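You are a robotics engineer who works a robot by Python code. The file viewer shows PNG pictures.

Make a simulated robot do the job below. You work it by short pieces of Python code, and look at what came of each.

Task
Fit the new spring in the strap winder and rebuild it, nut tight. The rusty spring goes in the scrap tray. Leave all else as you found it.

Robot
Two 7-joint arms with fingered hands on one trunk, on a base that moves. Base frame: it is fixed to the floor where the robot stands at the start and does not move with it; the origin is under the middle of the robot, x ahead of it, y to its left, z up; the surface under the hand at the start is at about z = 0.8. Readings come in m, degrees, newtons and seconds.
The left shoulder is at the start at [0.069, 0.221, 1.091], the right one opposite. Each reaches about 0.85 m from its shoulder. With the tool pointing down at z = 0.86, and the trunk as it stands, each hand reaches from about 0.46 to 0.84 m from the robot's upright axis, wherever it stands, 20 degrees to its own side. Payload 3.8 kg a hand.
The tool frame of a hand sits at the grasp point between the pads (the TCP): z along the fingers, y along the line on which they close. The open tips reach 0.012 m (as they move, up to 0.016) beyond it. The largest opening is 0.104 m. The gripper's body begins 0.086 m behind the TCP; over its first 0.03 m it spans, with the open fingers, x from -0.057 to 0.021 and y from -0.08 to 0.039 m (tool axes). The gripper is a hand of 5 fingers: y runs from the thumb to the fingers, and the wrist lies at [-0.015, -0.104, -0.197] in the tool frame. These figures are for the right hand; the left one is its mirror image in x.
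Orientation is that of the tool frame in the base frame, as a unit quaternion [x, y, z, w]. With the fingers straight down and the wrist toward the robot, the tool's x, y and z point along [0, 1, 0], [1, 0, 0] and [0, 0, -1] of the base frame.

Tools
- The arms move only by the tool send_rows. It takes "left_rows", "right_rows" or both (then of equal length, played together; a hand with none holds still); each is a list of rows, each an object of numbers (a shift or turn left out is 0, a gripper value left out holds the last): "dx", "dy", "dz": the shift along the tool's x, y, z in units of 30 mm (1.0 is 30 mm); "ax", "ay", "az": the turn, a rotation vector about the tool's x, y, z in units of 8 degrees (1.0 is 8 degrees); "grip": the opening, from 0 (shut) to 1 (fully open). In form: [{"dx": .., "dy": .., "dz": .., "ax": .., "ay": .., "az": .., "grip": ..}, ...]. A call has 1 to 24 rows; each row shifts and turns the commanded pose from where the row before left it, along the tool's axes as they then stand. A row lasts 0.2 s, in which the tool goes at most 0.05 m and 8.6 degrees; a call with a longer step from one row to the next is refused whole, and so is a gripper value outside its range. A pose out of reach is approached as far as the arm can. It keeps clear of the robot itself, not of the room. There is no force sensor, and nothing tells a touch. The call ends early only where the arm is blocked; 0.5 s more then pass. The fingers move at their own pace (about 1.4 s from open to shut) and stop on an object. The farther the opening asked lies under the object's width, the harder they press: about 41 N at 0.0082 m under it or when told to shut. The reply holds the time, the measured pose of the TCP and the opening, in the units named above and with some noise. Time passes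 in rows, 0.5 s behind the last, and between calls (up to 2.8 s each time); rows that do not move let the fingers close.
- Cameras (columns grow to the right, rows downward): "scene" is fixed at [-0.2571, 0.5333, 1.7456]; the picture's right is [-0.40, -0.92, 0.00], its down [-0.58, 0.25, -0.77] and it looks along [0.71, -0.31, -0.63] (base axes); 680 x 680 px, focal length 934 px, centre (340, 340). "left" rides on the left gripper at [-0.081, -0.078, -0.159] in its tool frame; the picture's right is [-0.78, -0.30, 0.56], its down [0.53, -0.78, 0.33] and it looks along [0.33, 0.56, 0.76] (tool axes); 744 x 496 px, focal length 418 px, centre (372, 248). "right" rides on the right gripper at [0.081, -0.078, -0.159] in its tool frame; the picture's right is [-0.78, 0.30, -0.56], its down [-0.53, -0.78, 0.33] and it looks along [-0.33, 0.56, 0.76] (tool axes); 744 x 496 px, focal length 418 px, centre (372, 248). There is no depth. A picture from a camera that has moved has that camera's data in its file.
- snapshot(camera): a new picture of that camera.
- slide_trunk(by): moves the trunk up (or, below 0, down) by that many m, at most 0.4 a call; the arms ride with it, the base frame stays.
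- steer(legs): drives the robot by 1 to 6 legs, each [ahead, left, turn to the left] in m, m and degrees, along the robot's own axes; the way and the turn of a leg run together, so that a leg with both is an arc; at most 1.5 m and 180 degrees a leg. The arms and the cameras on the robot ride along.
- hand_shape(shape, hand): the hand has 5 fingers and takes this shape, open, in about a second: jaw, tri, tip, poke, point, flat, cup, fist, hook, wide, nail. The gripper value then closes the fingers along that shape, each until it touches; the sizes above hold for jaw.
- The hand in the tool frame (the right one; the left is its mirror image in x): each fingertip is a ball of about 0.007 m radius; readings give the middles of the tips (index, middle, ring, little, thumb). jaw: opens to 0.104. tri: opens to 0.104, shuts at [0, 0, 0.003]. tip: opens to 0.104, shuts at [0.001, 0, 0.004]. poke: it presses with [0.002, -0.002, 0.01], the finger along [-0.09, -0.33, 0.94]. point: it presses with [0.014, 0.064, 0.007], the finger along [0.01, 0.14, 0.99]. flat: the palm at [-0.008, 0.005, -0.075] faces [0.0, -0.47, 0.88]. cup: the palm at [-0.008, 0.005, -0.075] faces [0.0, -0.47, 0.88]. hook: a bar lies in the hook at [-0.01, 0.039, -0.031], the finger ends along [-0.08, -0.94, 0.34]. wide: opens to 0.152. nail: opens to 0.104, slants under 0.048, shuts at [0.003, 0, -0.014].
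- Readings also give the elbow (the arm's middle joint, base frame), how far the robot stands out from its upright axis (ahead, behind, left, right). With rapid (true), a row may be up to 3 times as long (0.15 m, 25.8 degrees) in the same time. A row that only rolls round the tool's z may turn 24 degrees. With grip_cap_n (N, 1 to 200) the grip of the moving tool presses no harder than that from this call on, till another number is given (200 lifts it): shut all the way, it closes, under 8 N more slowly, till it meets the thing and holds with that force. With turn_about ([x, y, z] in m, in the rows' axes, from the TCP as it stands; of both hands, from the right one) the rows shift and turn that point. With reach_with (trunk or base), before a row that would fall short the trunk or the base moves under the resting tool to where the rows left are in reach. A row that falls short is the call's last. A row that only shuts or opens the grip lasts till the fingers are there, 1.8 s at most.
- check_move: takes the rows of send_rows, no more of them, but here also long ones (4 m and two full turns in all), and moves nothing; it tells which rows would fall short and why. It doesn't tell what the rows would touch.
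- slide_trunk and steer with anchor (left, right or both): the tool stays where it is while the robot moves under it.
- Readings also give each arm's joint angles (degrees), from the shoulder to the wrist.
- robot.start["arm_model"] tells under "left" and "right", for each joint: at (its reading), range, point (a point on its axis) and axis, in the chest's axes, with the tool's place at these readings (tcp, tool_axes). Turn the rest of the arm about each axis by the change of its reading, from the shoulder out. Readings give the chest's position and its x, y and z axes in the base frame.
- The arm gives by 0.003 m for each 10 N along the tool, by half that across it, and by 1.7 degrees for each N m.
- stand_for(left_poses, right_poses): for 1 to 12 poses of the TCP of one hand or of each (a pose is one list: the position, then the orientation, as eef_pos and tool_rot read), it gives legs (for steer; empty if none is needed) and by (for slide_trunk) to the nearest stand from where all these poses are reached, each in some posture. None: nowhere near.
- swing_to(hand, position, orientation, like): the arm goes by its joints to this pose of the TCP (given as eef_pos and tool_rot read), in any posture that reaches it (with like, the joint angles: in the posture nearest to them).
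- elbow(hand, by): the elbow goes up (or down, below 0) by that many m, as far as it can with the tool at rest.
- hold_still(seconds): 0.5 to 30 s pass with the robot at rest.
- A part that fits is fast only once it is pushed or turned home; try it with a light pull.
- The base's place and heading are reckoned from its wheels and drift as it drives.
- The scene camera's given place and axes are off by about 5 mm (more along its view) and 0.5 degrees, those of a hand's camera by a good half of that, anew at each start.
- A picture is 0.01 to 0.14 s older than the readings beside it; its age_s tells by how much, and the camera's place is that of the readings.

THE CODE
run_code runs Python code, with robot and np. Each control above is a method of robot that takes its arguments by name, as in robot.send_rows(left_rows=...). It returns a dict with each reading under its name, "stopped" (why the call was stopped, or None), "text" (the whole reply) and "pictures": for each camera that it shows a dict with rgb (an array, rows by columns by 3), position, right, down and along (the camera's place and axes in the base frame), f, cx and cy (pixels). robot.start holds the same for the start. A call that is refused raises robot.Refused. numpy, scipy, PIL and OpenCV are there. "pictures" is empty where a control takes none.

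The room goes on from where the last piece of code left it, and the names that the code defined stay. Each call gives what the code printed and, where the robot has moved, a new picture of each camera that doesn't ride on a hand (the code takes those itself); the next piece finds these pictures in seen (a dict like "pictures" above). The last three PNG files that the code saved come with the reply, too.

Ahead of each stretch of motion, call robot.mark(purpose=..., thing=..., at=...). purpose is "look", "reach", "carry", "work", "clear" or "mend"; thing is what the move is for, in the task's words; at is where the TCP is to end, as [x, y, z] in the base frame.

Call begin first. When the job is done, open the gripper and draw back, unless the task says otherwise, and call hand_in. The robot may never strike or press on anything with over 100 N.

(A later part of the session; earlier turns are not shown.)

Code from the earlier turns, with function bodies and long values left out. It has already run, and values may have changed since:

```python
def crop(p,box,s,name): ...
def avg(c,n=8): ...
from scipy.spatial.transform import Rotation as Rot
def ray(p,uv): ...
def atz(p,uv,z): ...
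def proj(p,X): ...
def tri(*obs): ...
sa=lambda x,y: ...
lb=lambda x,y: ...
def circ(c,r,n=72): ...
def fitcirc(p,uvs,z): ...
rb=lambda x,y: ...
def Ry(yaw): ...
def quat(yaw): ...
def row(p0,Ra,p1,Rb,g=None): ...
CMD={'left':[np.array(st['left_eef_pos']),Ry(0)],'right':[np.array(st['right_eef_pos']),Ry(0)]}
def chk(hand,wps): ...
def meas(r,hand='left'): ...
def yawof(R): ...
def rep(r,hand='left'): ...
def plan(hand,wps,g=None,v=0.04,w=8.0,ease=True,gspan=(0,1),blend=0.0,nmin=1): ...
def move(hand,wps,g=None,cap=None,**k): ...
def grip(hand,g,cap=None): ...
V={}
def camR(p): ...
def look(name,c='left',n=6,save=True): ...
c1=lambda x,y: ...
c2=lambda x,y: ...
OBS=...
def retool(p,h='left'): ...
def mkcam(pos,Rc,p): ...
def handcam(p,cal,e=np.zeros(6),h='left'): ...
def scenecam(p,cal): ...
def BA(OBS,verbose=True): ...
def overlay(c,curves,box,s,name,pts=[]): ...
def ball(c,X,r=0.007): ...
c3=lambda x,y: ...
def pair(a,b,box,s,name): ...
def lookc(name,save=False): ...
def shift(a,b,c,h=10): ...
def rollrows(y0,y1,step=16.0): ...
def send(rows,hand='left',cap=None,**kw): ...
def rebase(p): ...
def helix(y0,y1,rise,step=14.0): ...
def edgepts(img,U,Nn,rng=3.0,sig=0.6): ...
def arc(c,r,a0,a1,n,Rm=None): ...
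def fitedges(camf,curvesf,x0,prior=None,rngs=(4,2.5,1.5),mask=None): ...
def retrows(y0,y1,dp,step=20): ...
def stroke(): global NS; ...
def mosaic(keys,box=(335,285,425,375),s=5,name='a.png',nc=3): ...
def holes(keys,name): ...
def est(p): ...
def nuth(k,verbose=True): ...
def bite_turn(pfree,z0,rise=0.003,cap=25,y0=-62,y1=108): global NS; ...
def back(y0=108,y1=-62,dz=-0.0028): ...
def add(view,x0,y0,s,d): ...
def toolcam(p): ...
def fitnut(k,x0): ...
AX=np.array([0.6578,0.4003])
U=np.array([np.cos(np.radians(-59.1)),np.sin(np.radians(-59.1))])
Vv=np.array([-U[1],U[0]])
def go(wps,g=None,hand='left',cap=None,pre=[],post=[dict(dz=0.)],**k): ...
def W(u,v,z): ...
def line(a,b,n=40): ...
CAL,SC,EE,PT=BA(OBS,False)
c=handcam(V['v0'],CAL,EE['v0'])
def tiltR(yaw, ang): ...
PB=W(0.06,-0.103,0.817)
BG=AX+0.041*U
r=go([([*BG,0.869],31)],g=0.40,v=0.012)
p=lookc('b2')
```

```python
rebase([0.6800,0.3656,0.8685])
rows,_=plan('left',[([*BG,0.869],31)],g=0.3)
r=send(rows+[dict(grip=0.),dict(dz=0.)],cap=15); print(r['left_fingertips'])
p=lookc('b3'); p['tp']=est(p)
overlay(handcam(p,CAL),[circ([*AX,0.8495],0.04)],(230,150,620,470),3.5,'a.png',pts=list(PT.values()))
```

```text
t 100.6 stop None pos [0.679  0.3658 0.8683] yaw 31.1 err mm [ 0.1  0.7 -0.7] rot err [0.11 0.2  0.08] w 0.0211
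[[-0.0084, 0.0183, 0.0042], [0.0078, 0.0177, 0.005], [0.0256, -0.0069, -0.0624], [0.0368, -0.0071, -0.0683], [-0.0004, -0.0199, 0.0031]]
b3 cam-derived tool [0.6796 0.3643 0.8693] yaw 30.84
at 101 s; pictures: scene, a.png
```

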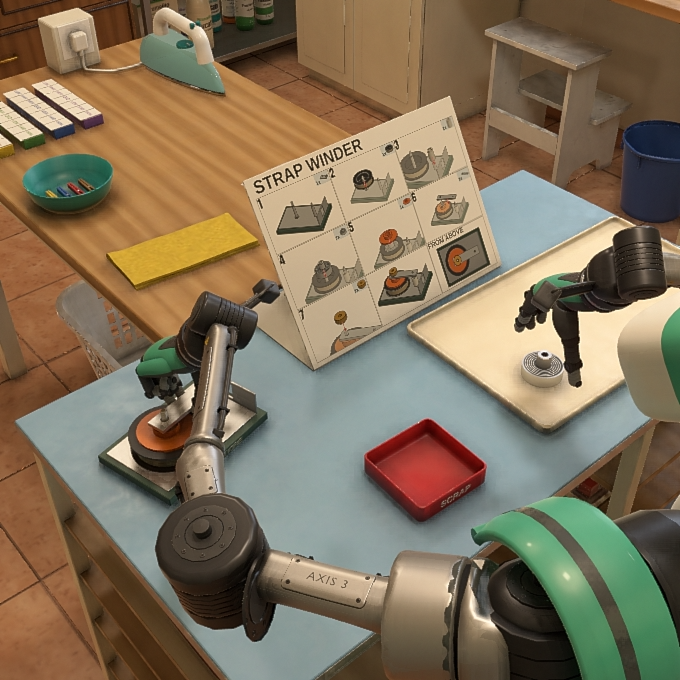

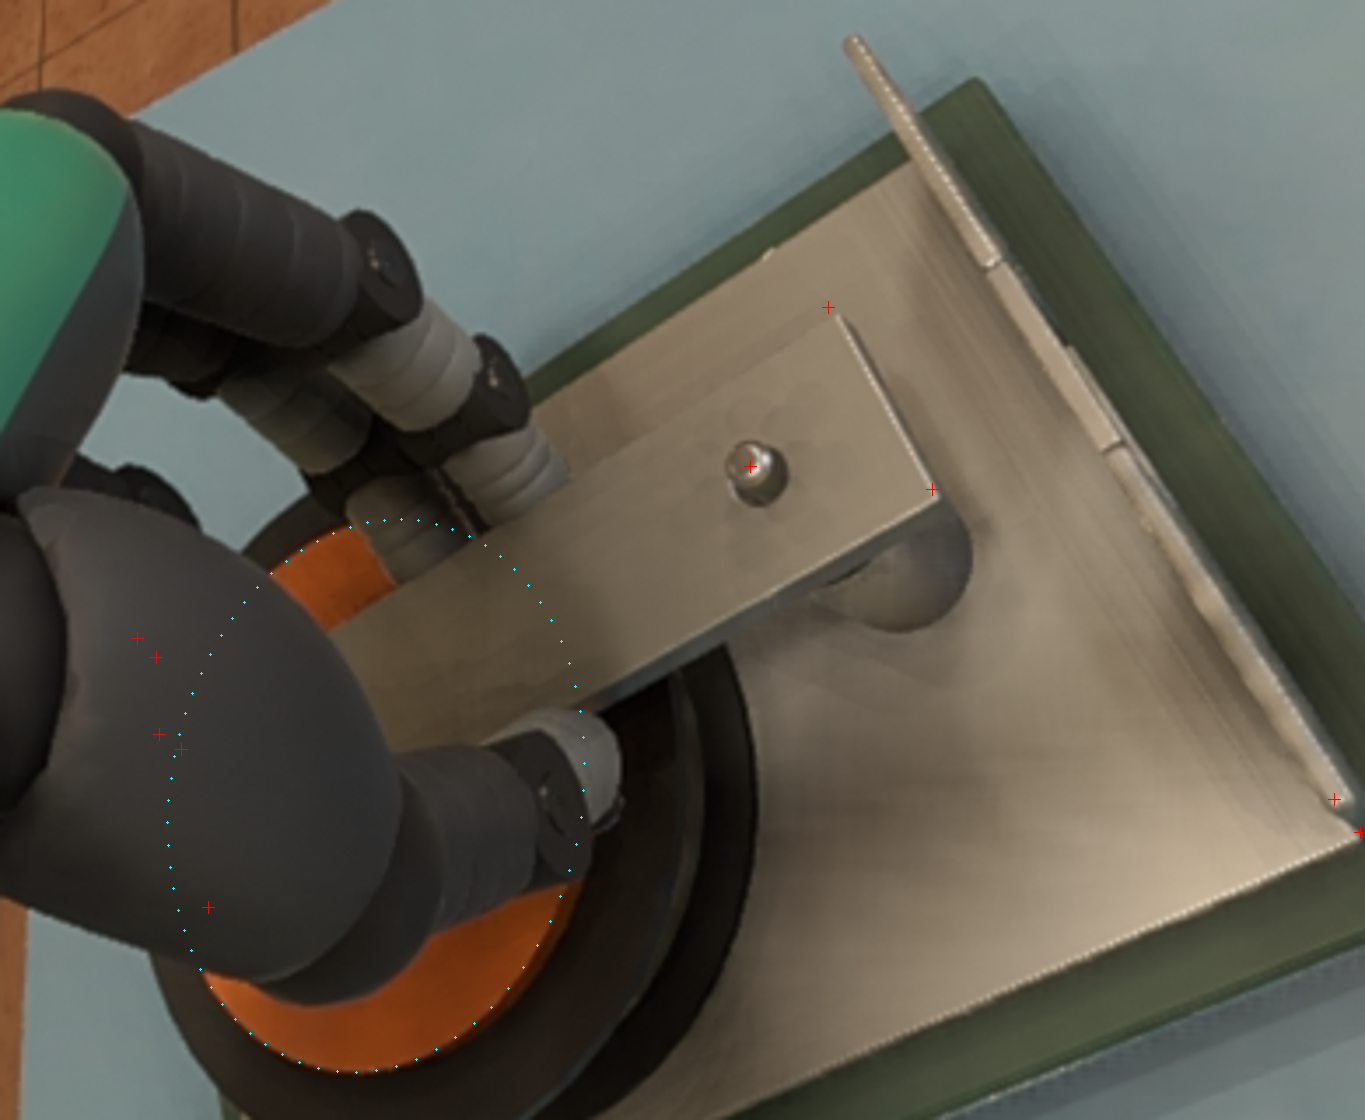

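```python
robot.mark(purpose='carry',thing='bar',at=PB.tolist())
r=send([dict(dz=-0.12),dict(dz=-0.22),dict(dz=-0.3),dict(dz=-0.3),dict(dz=-0.16),dict(dz=0.)]); print(r['left_fingertips'])
p=lookc('b4'); p['tp']=est(p)
overlay(handcam(p,CAL),[circ([*AX,0.8495],0.04)],(230,150,620,470),3.5,'a.png',pts=list(PT.values()))
s=look('s4','scene',save=False); crop(s,(110,340,270,490),6,'b.png')
```

```text
t 102.1 stop None pos [0.6805 0.3645 0.9022] yaw 31.1 err mm [ 1.6 -0.6  0.2] rot err [0.01 0.26 0.08] w 0.0204
[[-0.0084, 0.0183, 0.0042], [0.0083, 0.0171, 0.0048], [0.0247, -0.0052, -0.0657], [0.0374, -0.006, -0.0697], [-0.0007, -0.0197, 0.0028]]
b4 cam-derived tool [0.679  0.365  0.9011] yaw 30.79
at 102 s; pictures: scene, a.png, b.png
```

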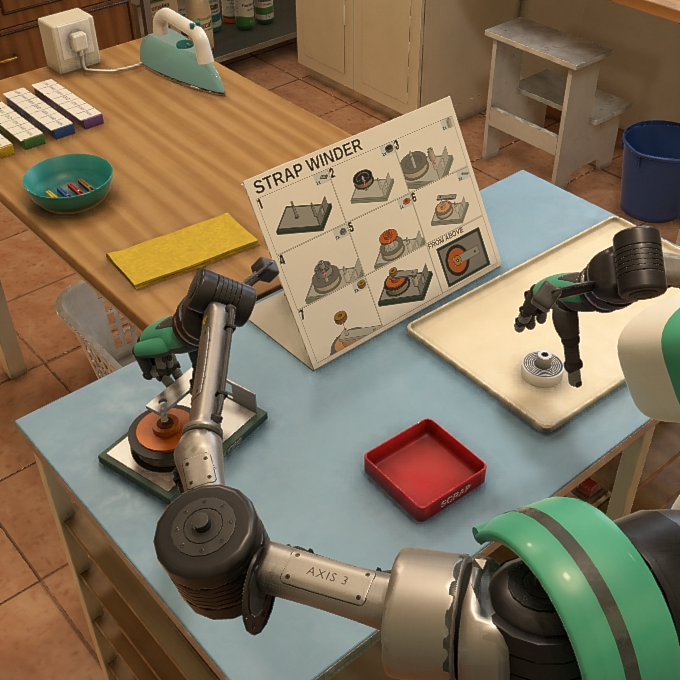

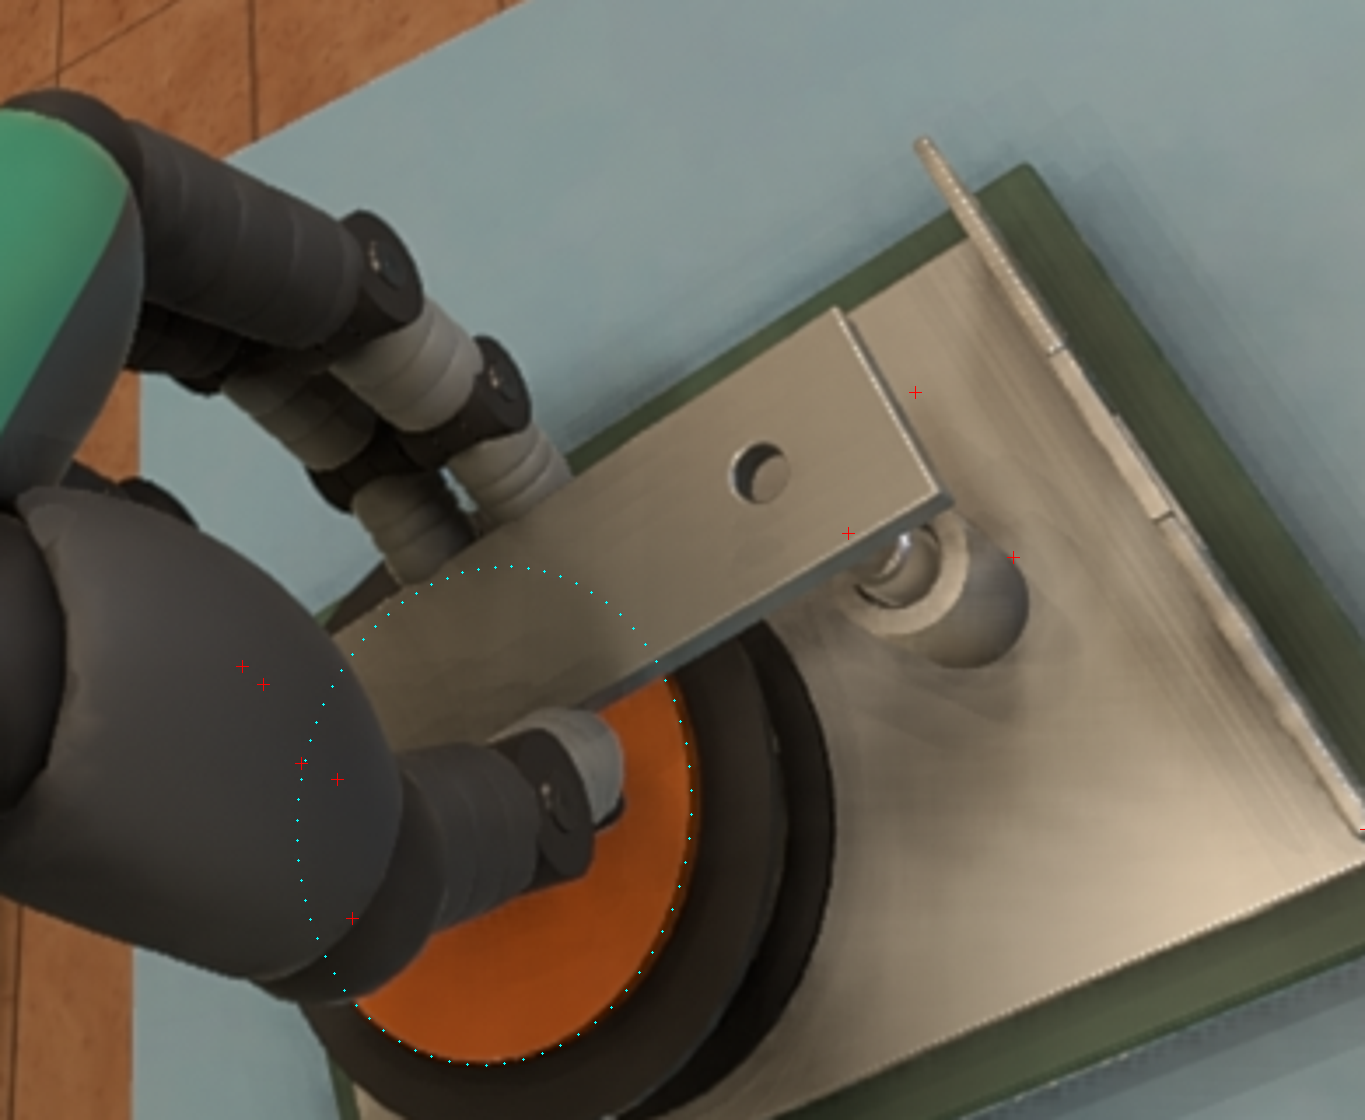

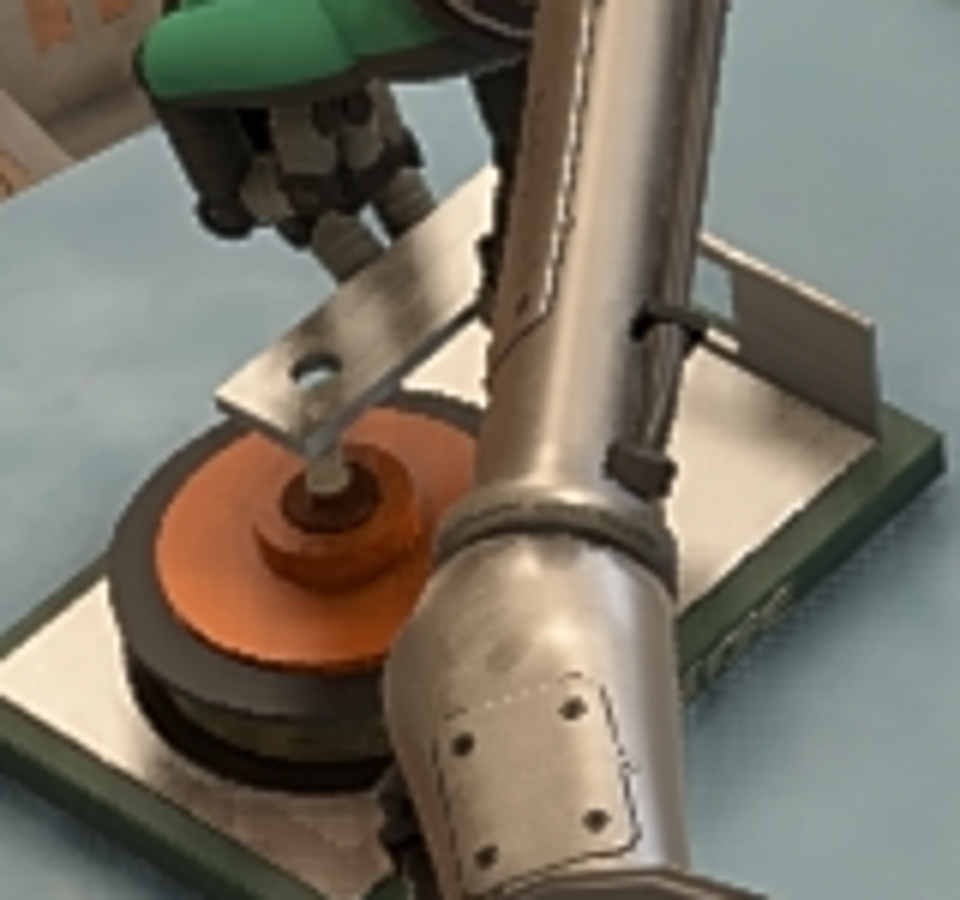

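```python
HW=0.0132
def barpts(x,P): return np.asarray(P)@Rot.from_rotvec(x[3:6]).as_matrix().T+x[:3]
def barcurves(x,full=False):
    cs=[line([-0.057,HW,0],[-0.016,HW,0],30),line([0.014,HW,0],[0.024,HW,0],8),line([-0.057,-HW,0],[-0.012,-HW,0],30),line([-0.057,-HW,0.005],[-0.012,-HW,0.005],30),line([-0.0586,-0.012,0],[-0.0586,0.012,0],20),arc([-0.0412,0,0],0.0036,0,350,30)]
    return [barpts(x,c) for c in cs]
def fitbar(k,x0=np.array([0,0,0.0005,0,0,0]),show=None):
    Tc=toolcam(V[k])
    x,e,n=fitedges(lambda x:Tc,barcurves,x0,prior=lambda x:np.r_[(x[2]-0.0008)/0.004,x[3]/0.05,x[4]/0.1],rngs=(3,2,1.5))
    print(k,(x[:3]*1000).round(2),np.degrees(x[3:]).round(2),round(e,2),n,'holes',(barpts(x,[[-0.0412,0,0],[0.041,0,0]])*1000).round(2).tolist())
    if show: overlay(Tc,barcurves(x),(310,220,520,390),6,show)
    return x
xb2=fitbar('b3'); xb=fitbar('b4',show='a.png')
```

```text
b3 [-0.91 -2.87 -6.58] [10.2   2.64 -1.42] 0.1 [23, 8, 0, 30, 20, 14] holes [[-42.05, -2.03, -4.6], [40.04, -3.71, -8.55]]
b4 [0.16 2.02 5.29] [-0.93 -1.49 -0.33] 0.04 [30, 8, 0, 30, 20, 7] holes [[-41.02, 2.25, 4.22], [41.15, 1.79, 6.35]]
at 102 s; pictures: a.png
```

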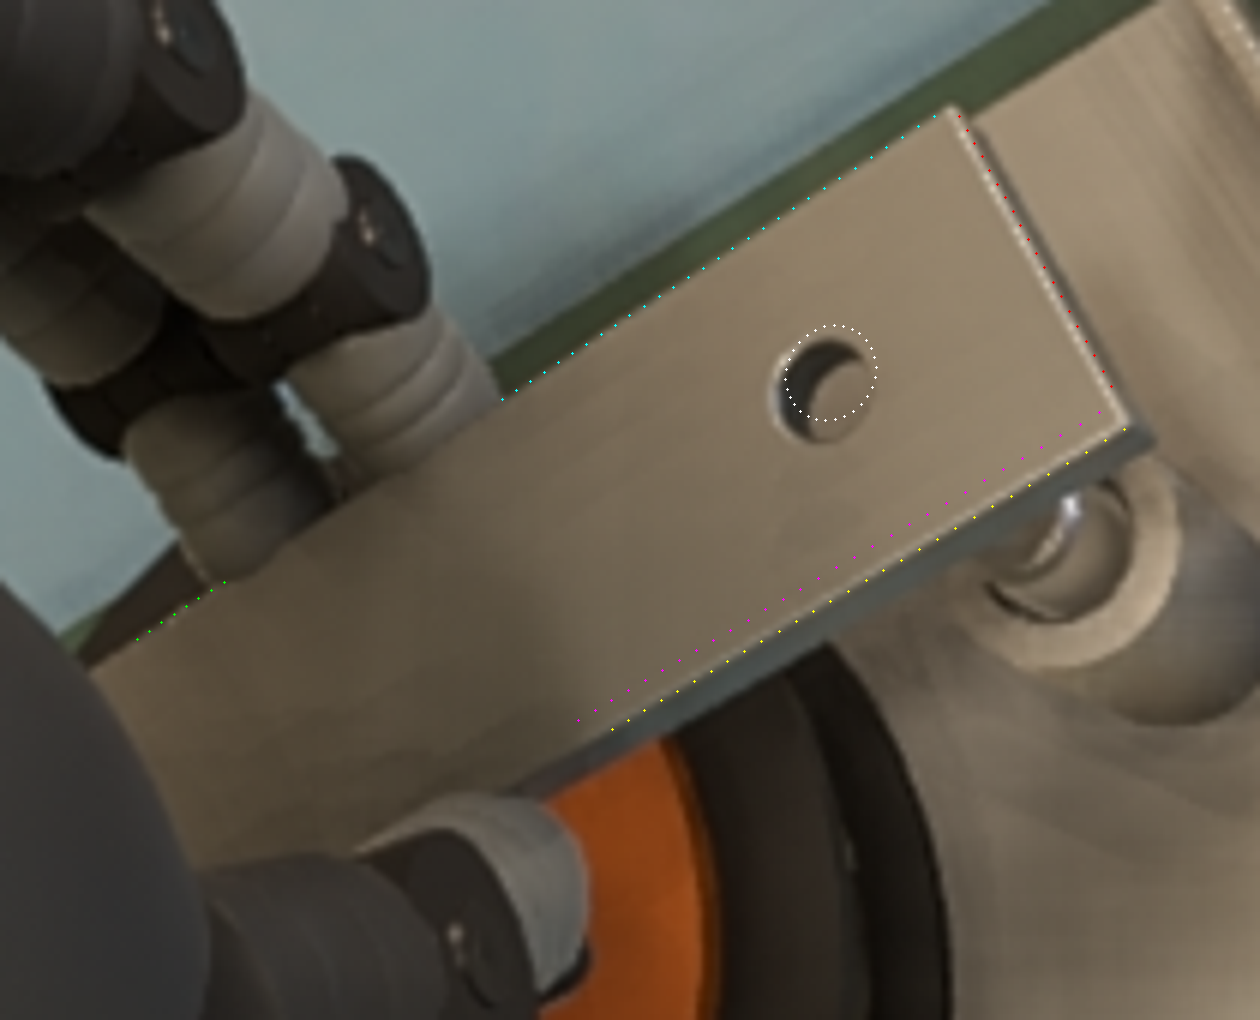

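```python
PB=W(0.062,-0.1035,0.8165); RB=tiltR(-59.1,9)
print(PB)
r=go([(np.r_[W(0.05,-0.05,0.912)],Ry(-5)),(PB+[0,0,0.06],tiltR(-48,6)),(PB+[0,0,0.012],RB)],blend=1.5,v=0.025,w=8.2,post=[dict(dz=0.),dict(dz=0.)])
print(r['left_fingertips'])
p=lookc('b5',True); p['tp']=est(p)
print(shift(V['b4'],p,[(447,285),(469,238),(498,290)],7))
s=look('s5','scene',save=False); crop(s,(110,340,320,520),5,'b.png')
```

```text
[0.6008 0.2939 0.8165]
t 105.2 stop None pos [0.6011 0.2935 0.8284] yaw -59.3 err mm [ 0.3 -0.4 -0.1] rot err [ 0.01  0.08 -0.17] w 0.0212
[[-0.009, 0.0173, 0.0038], [0.0099, 0.0175, 0.0041], [0.0247, -0.0052, -0.0657], [0.0374, -0.006, -0.0697], [-0.0007, -0.0197, 0.0028]]
b5 cam-derived tool [0.6    0.2947 0.829 ] yaw -59.18
[[0.25, 0.2199999988079071], [40.08000183105469, -56.849998474121094], [-0.30000001192092896, -0.25]]
at 105 s; pictures: scene, b5.png, b.png
```

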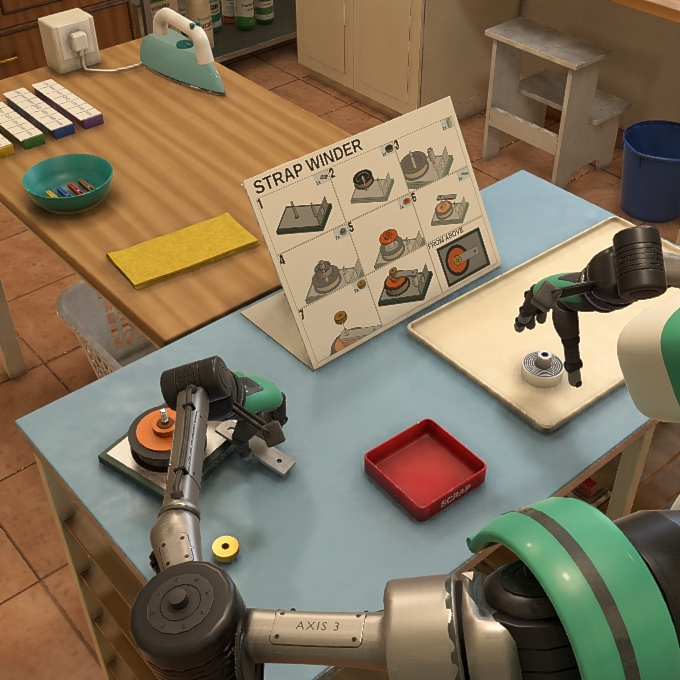

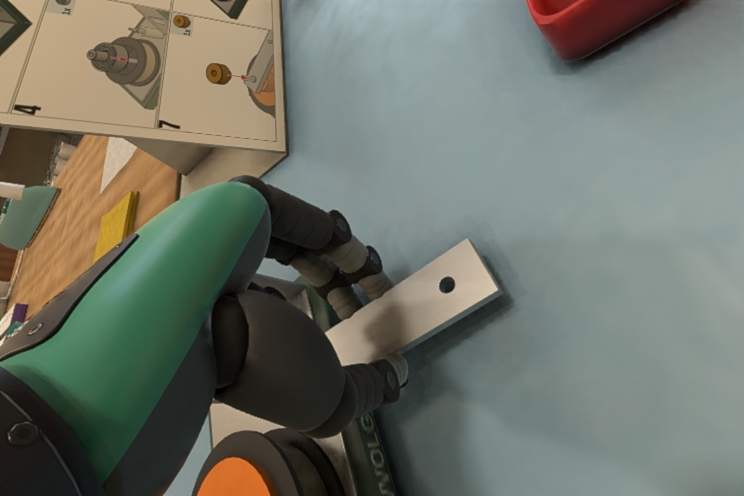

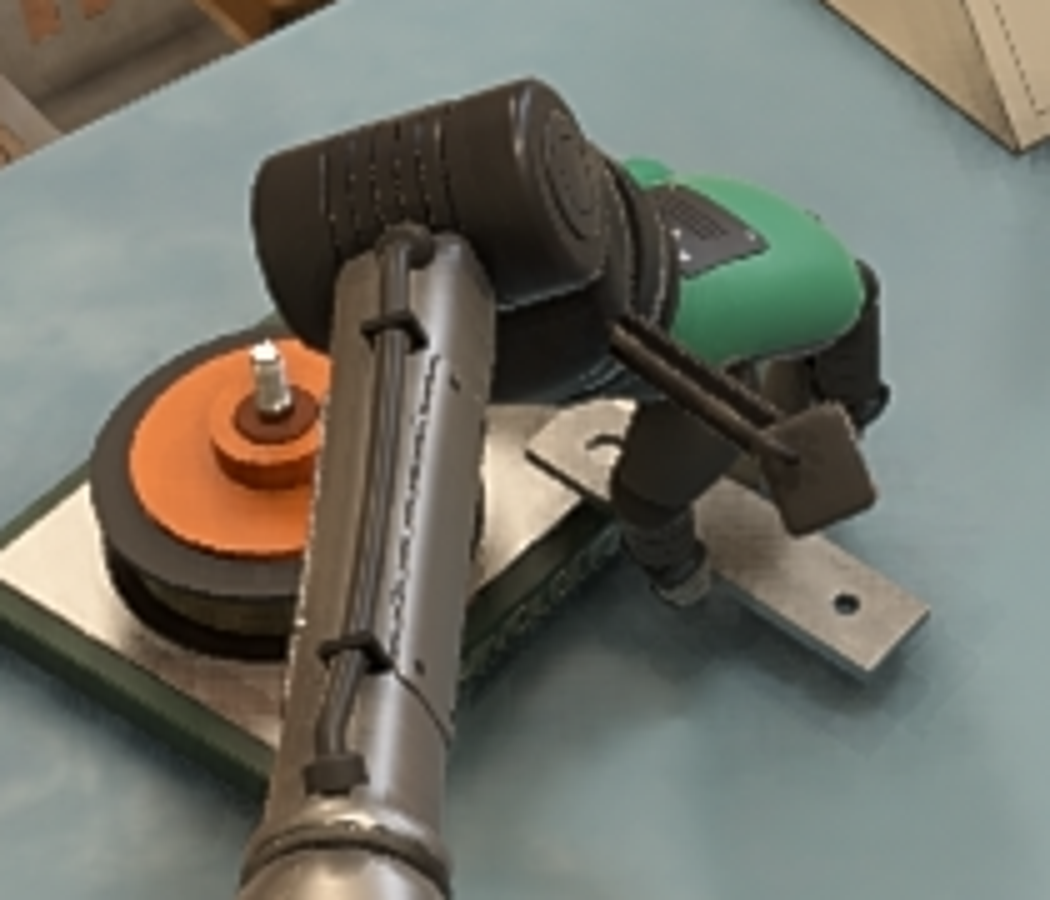

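```python
r=go([(PB+[0,0,0.003],RB),(PB-[0,0,0.0005],RB)],v=0.005,post=[dict(dz=0.),dict(dz=0.)])
print(r['left_fingertips'])
p=lookc('b6'); p['tp']=est(p)
print(shift(V['b5'],p,[(447,285),(469,238),(498,290),(345,325)],6))
mosaic(['b5','b6'],box=(310,220,530,420),s=3.2,nc=2)
```

```text
t 106.5 stop None pos [0.6021 0.2935 0.8173] yaw -59.1 err mm [ 1.3 -0.4  1.3] rot err [ 0.02 -0.04  0.04] w 0.0219
[[-0.009, 0.0173, 0.0038], [0.0092, 0.0168, 0.0035], [0.0247, -0.0052, -0.0657], [0.0374, -0.006, -0.0697], [0.0, -0.0211, 0.0029]]
b6 cam-derived tool [0.6022 0.2929 0.8176] yaw -59.13
[[1.159999966621399, 0.9800000190734863], [1.6100000143051147, 1.340000033378601], [1.5099999904632568, 1.600000023841858], [-5.369999885559082, 2.930000066757202]]
at 107 s; pictures: scene, a.png
```

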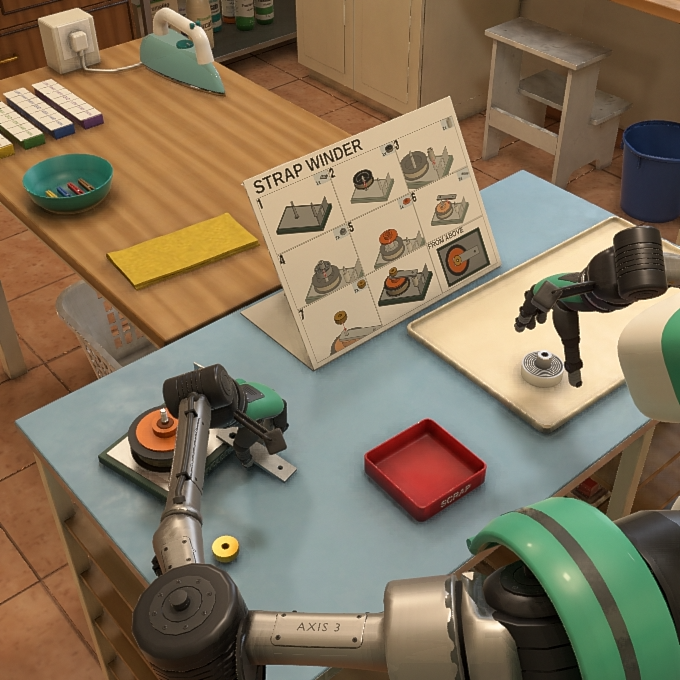

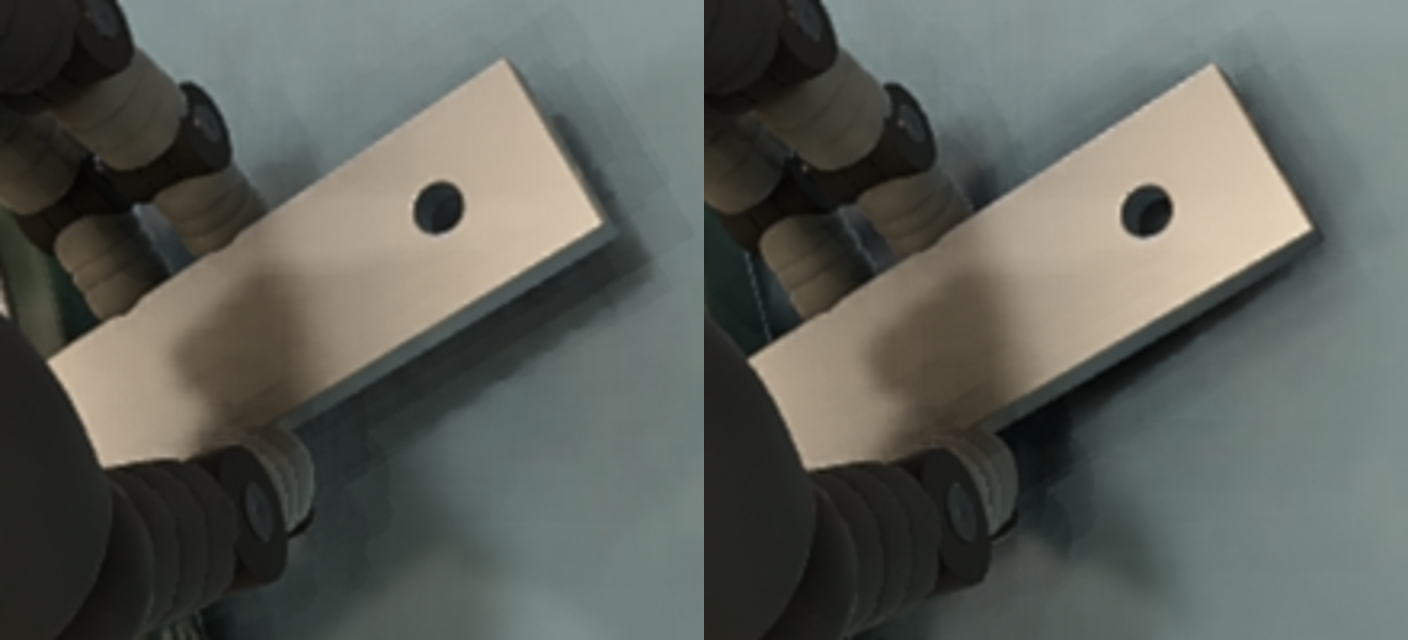

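```python
robot.mark(purpose='clear',thing='bar',at=(PB+[0,0,0.05]).tolist())
r=send([dict(grip=0.42),dict(dz=0.)])
p=lookc('b7'); p['tp']=est(p); BARREST=(CMD['left'][0].copy(),CMD['left'][1].copy())
print(shift(V['b6'],p,[(448,286),(470,239),(499,291)],6))
YW=-20
robot.mark(purpose='reach',thing='cover',at=[*AX,0.861])
r=go([(PB-RB[:,2]*0.045,RB),(W(0.04,-0.07,0.915),Ry(-42)),([*AX,0.915],Ry(YW)),([*AX,0.90],Ry(YW))],g=0.52,blend=0.8,v=0.03,post=[dict(dz=0.),dict(dz=0.)])
p=lookc('c1'); p['tp']=est(p)
overlay(handcam(p,CAL),[circ([*AX,0.8495],0.04),circ([*AX,0.862],0.017),circ([*AX,0.8635],0.01),circ([*AX,0.885],0.003)],(300,230,540,460),5,'a.png',pts=[PT[k] for k in ['plNR','plFR','pin','bNR']])
mosaic(['b6','b7'],box=(310,220,530,420),s=3.2,nc=2,name='b.png')
```

```text
t 108.2 stop None pos [0.6018 0.2921 0.8159] yaw -59.1 err mm [ 1.  -1.8 -0.1] rot err [ 0.02 -0.04  0.04] w 0.0428
b7 cam-derived tool [0.6024 0.2929 0.8162] yaw -59.17
[[-0.6000000238418579, -0.5400000214576721], [-0.5299999713897705, -0.8500000238418579], [-0.4000000059604645, -0.6700000166893005]]
t 110.5 stop None pos [0.6585 0.4008 0.9001] yaw -19.8 err mm [0.7 0.5 0.1] rot err [-0.13  0.19  0.21] w 0.0533
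c1 cam-derived tool [0.6575 0.4018 0.9008] yaw -20.04
at 111 s; pictures: scene, a.png, b.png
```

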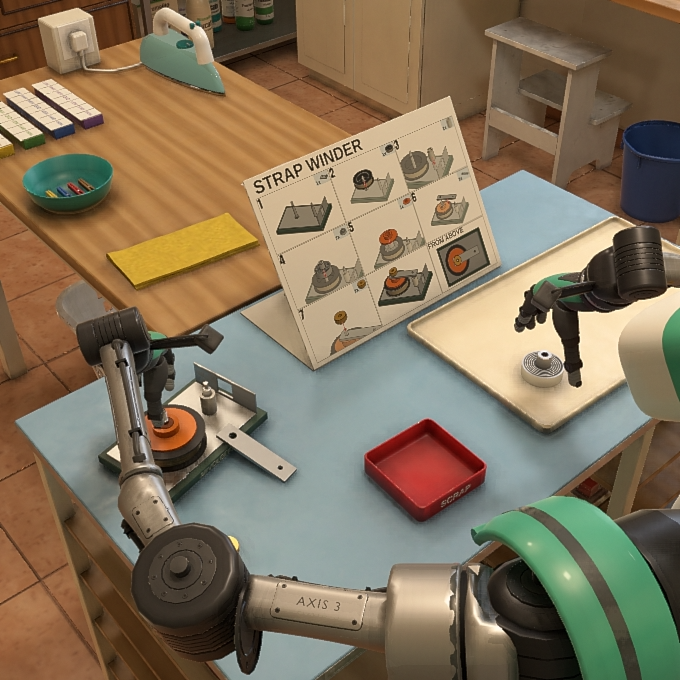

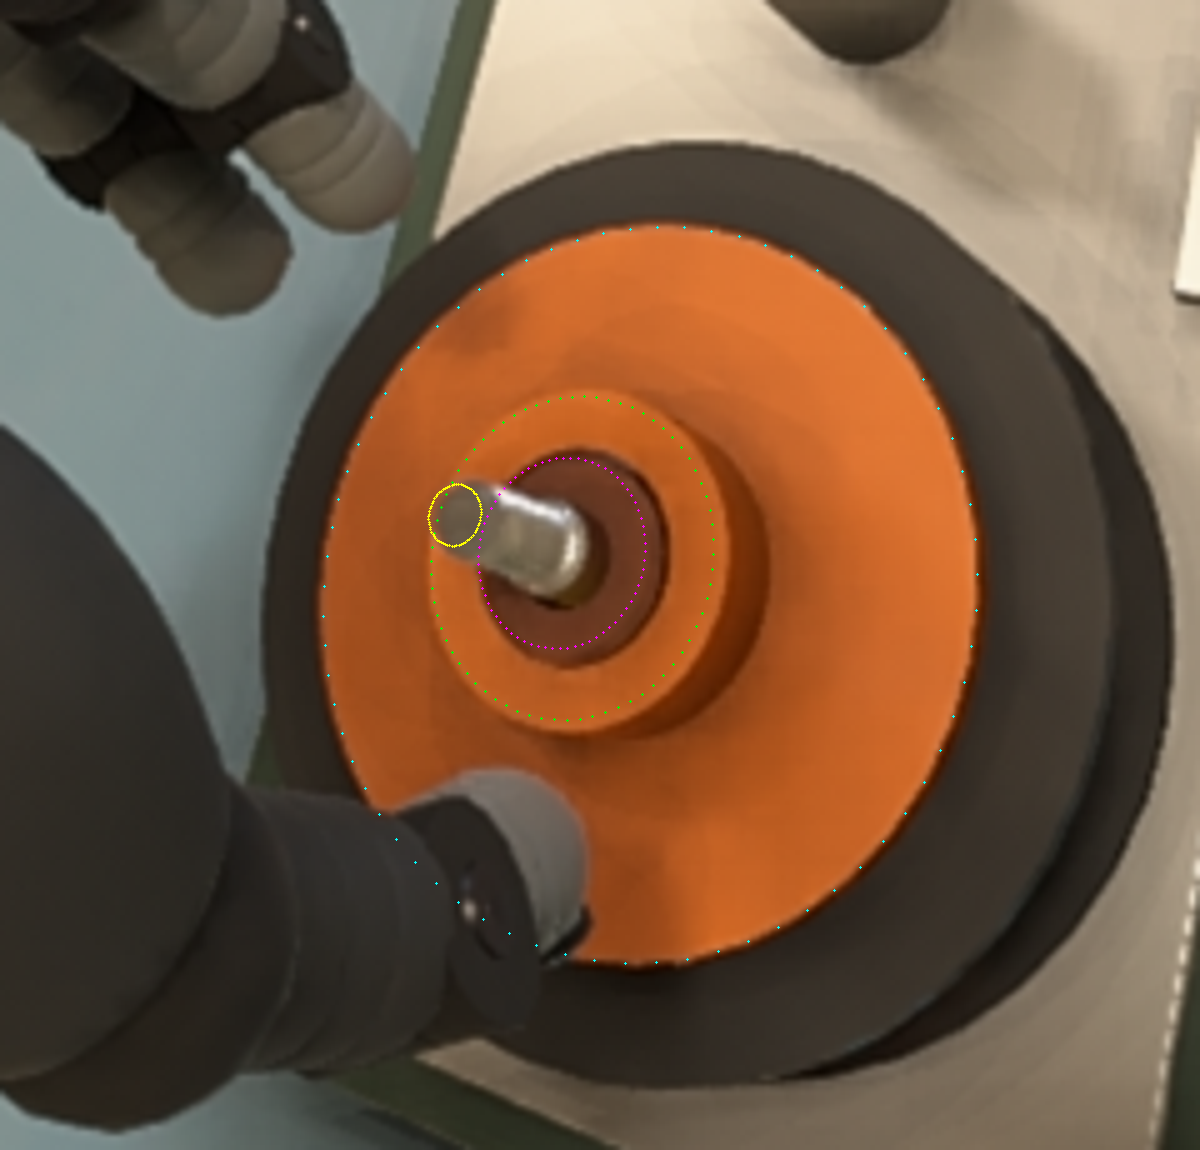

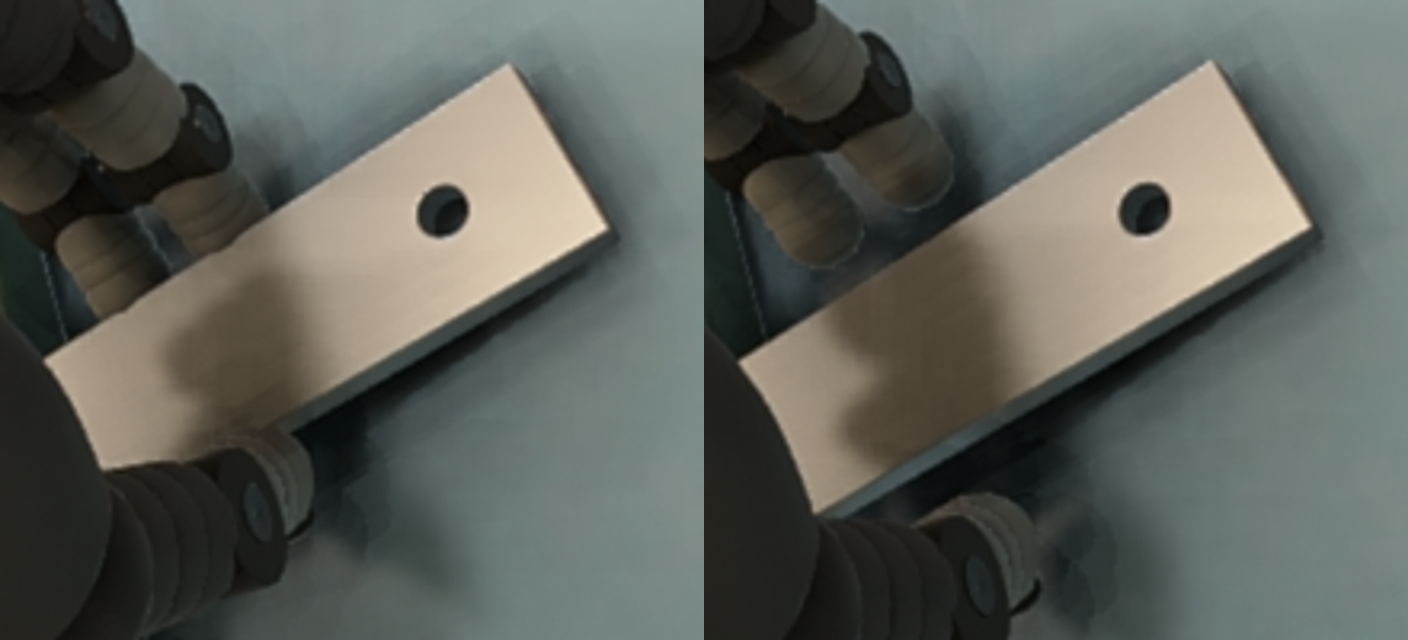

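```python
p=V['c1']; c=handcam(p,CAL)
xc,e,n=fitedges(lambda x:c,lambda x:[arc([x[0],x[1],0.8495],x[2],YW-160,YW+150,120)],[*AX,0.04]); print(xc,e,n)
xh,e,n=fitedges(lambda x:c,lambda x:[arc([xc[0],xc[1],x[0]],x[1],YW-200,YW+20,60)],[0.8605,0.018]); print('hub',xh,e,n)
xs,e,n=fitedges(lambda x:c,lambda x:[arc([xc[0],xc[1],x[0]],x[1],YW-220,YW+50,60)],[0.861,0.011]); print('bore',xs,e,n)
xt,e,n=fitedges(lambda x:c,lambda x:[arc([xc[0],xc[1],x[0]],x[1],YW-0,YW+180,30)],[0.885,0.003]); print('shaft',xt,e,n)
xd,e,n=fitedges(lambda x:c,lambda x:[arc([xc[0],xc[1],x[0]],x[1],YW-40,YW+100,60),arc([xc[0],xc[1],x[0]],x[1],YW-180,YW-130,30)],[0.846,0.05],rngs=(6,3,1.5)); print('drum',xd,e,n)
r=go([([*AX,0.8614],YW)],g=0.5,v=0.014,post=[dict(dz=0.)])
p=lookc('c2'); p['tp']=est(p)
overlay(handcam(p,CAL),[circ([*AX,0.8495],0.04),circ([*AX,xh[0]],xh[1]),circ([*AX,0.885],0.003)],(270,200,520,440),5,'a.png',pts=[PT[k] for k in ['plNR','plFR','pin','bNR']])
```

```text
[0.658  0.4004 0.0403] 0.07934155481078768 [108]
hub [0.8603 0.0181] 0.06943923609658087 [60]
bore [0.8604 0.0117] 0.08454844378974667 [60]
shaft [0.882  0.0038] 0.14366076507705966 [27]
drum [0.8447 0.0525] 0.18163674335551797 [53, 30]
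t 111.8 stop None pos [0.6566 0.3989 0.8628] yaw -20.0 err mm [-1.2 -1.4  1.4] rot err [-0.07  0.09  0.05] w 0.0525
c2 cam-derived tool [0.6563 0.3994 0.8623] yaw -19.94
at 112 s; pictures: scene, a.png
```

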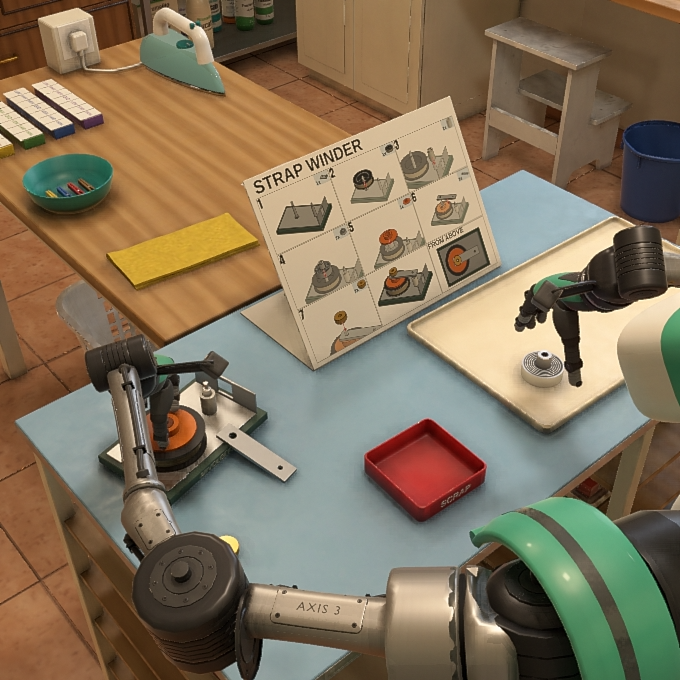

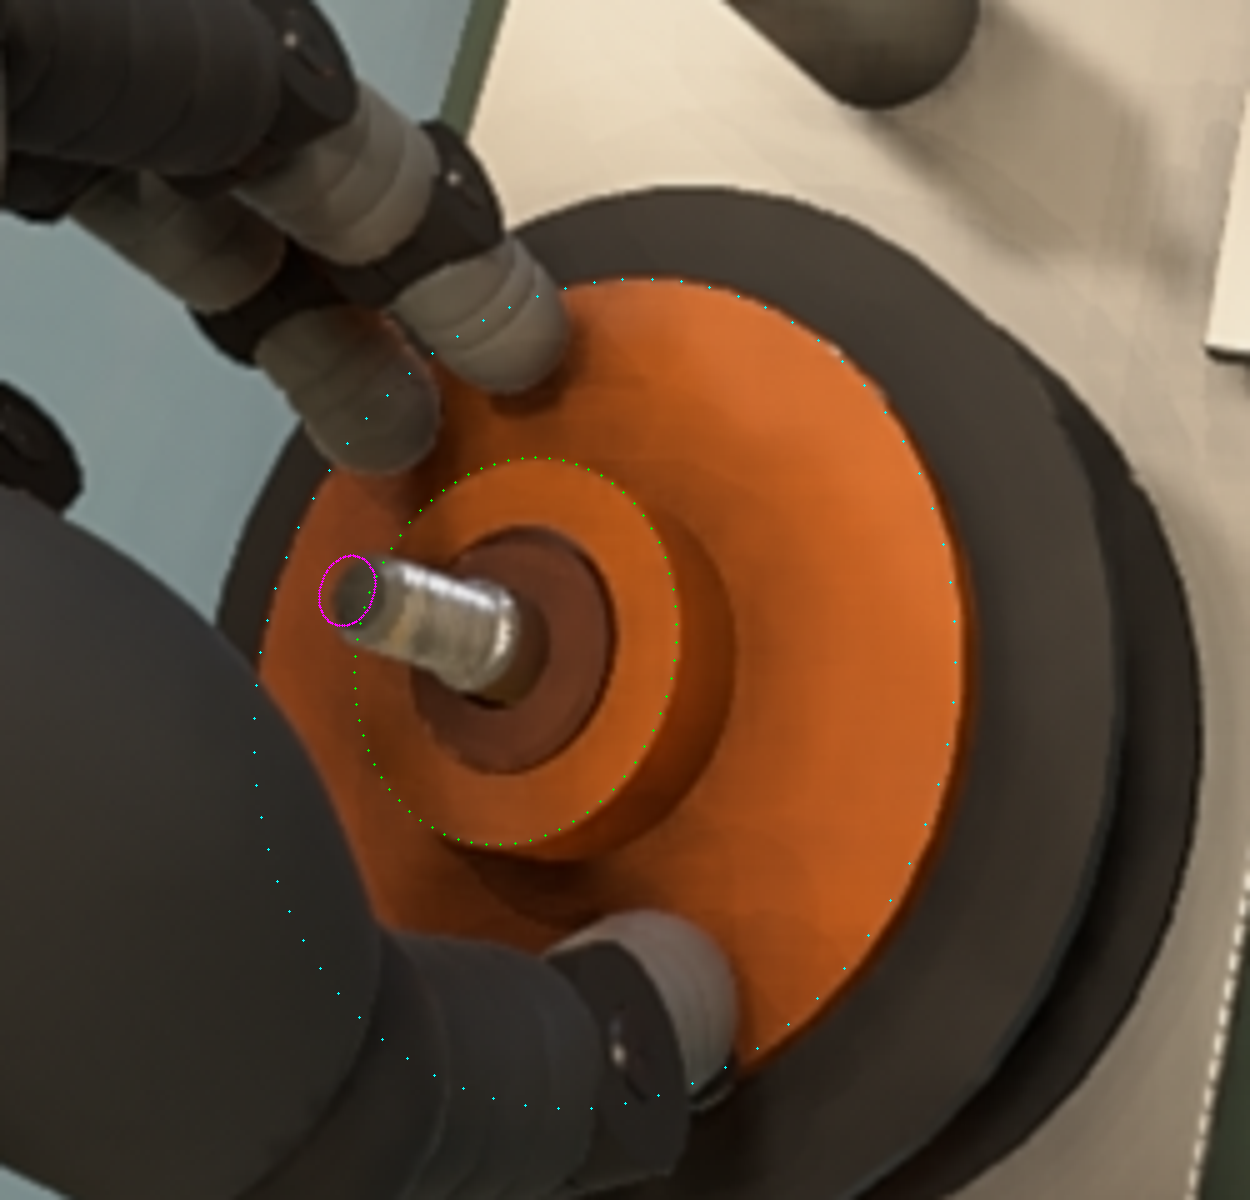

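```python
r=send([dict(grip=0.),dict(dz=0.)],cap=10); print(r['left_fingertips'])
p=lookc('c3'); p['tp']=est(p)
robot.mark(purpose='carry',thing='cover',at=[0.47,0.27,0.817])
r=send([dict(dz=-0.1),dict(dz=-0.25),dict(dz=-0.4),dict(dz=-0.45),dict(dz=-0.35),dict(dz=-0.15),dict(dz=0.)]); print(r['left_fingertips'])
p=lookc('c4'); p['tp']=est(p)
mosaic(['c3','c4'],box=(290,220,540,450),s=2.8,nc=2)
s=look('s6','scene',save=False); crop(s,(110,340,320,520),5,'b.png')
```

```text
t 112.9 stop None pos [0.6567 0.3988 0.8631] yaw -20.0 err mm [-1.1 -1.5  1.7] rot err [-0.04  0.25  0.05] w 0.0281
[[-0.0082, 0.0217, 0.005], [0.0091, 0.0222, 0.0033], [0.025, -0.0065, -0.0548], [0.0359, -0.0082, -0.0617], [0.0001, -0.0251, 0.0039]]
c3 cam-derived tool [0.6564 0.3993 0.8626] yaw -19.95
t 114.6 stop None pos [0.6577 0.3987 0.9126] yaw -20.0 err mm [-0.1 -1.6  0.2] rot err [-0.04  0.25  0.05] w 0.0281
[[-0.0089, 0.0204, 0.0037], [0.0081, 0.0212, 0.0044], [0.0256, -0.0049, -0.0652], [0.0364, -0.0053, -0.0698], [0.0006, -0.0228, 0.0031]]
c4 cam-derived tool [0.657  0.4008 0.9136] yaw -19.96
at 115 s; pictures: scene, a.png, b.png
```

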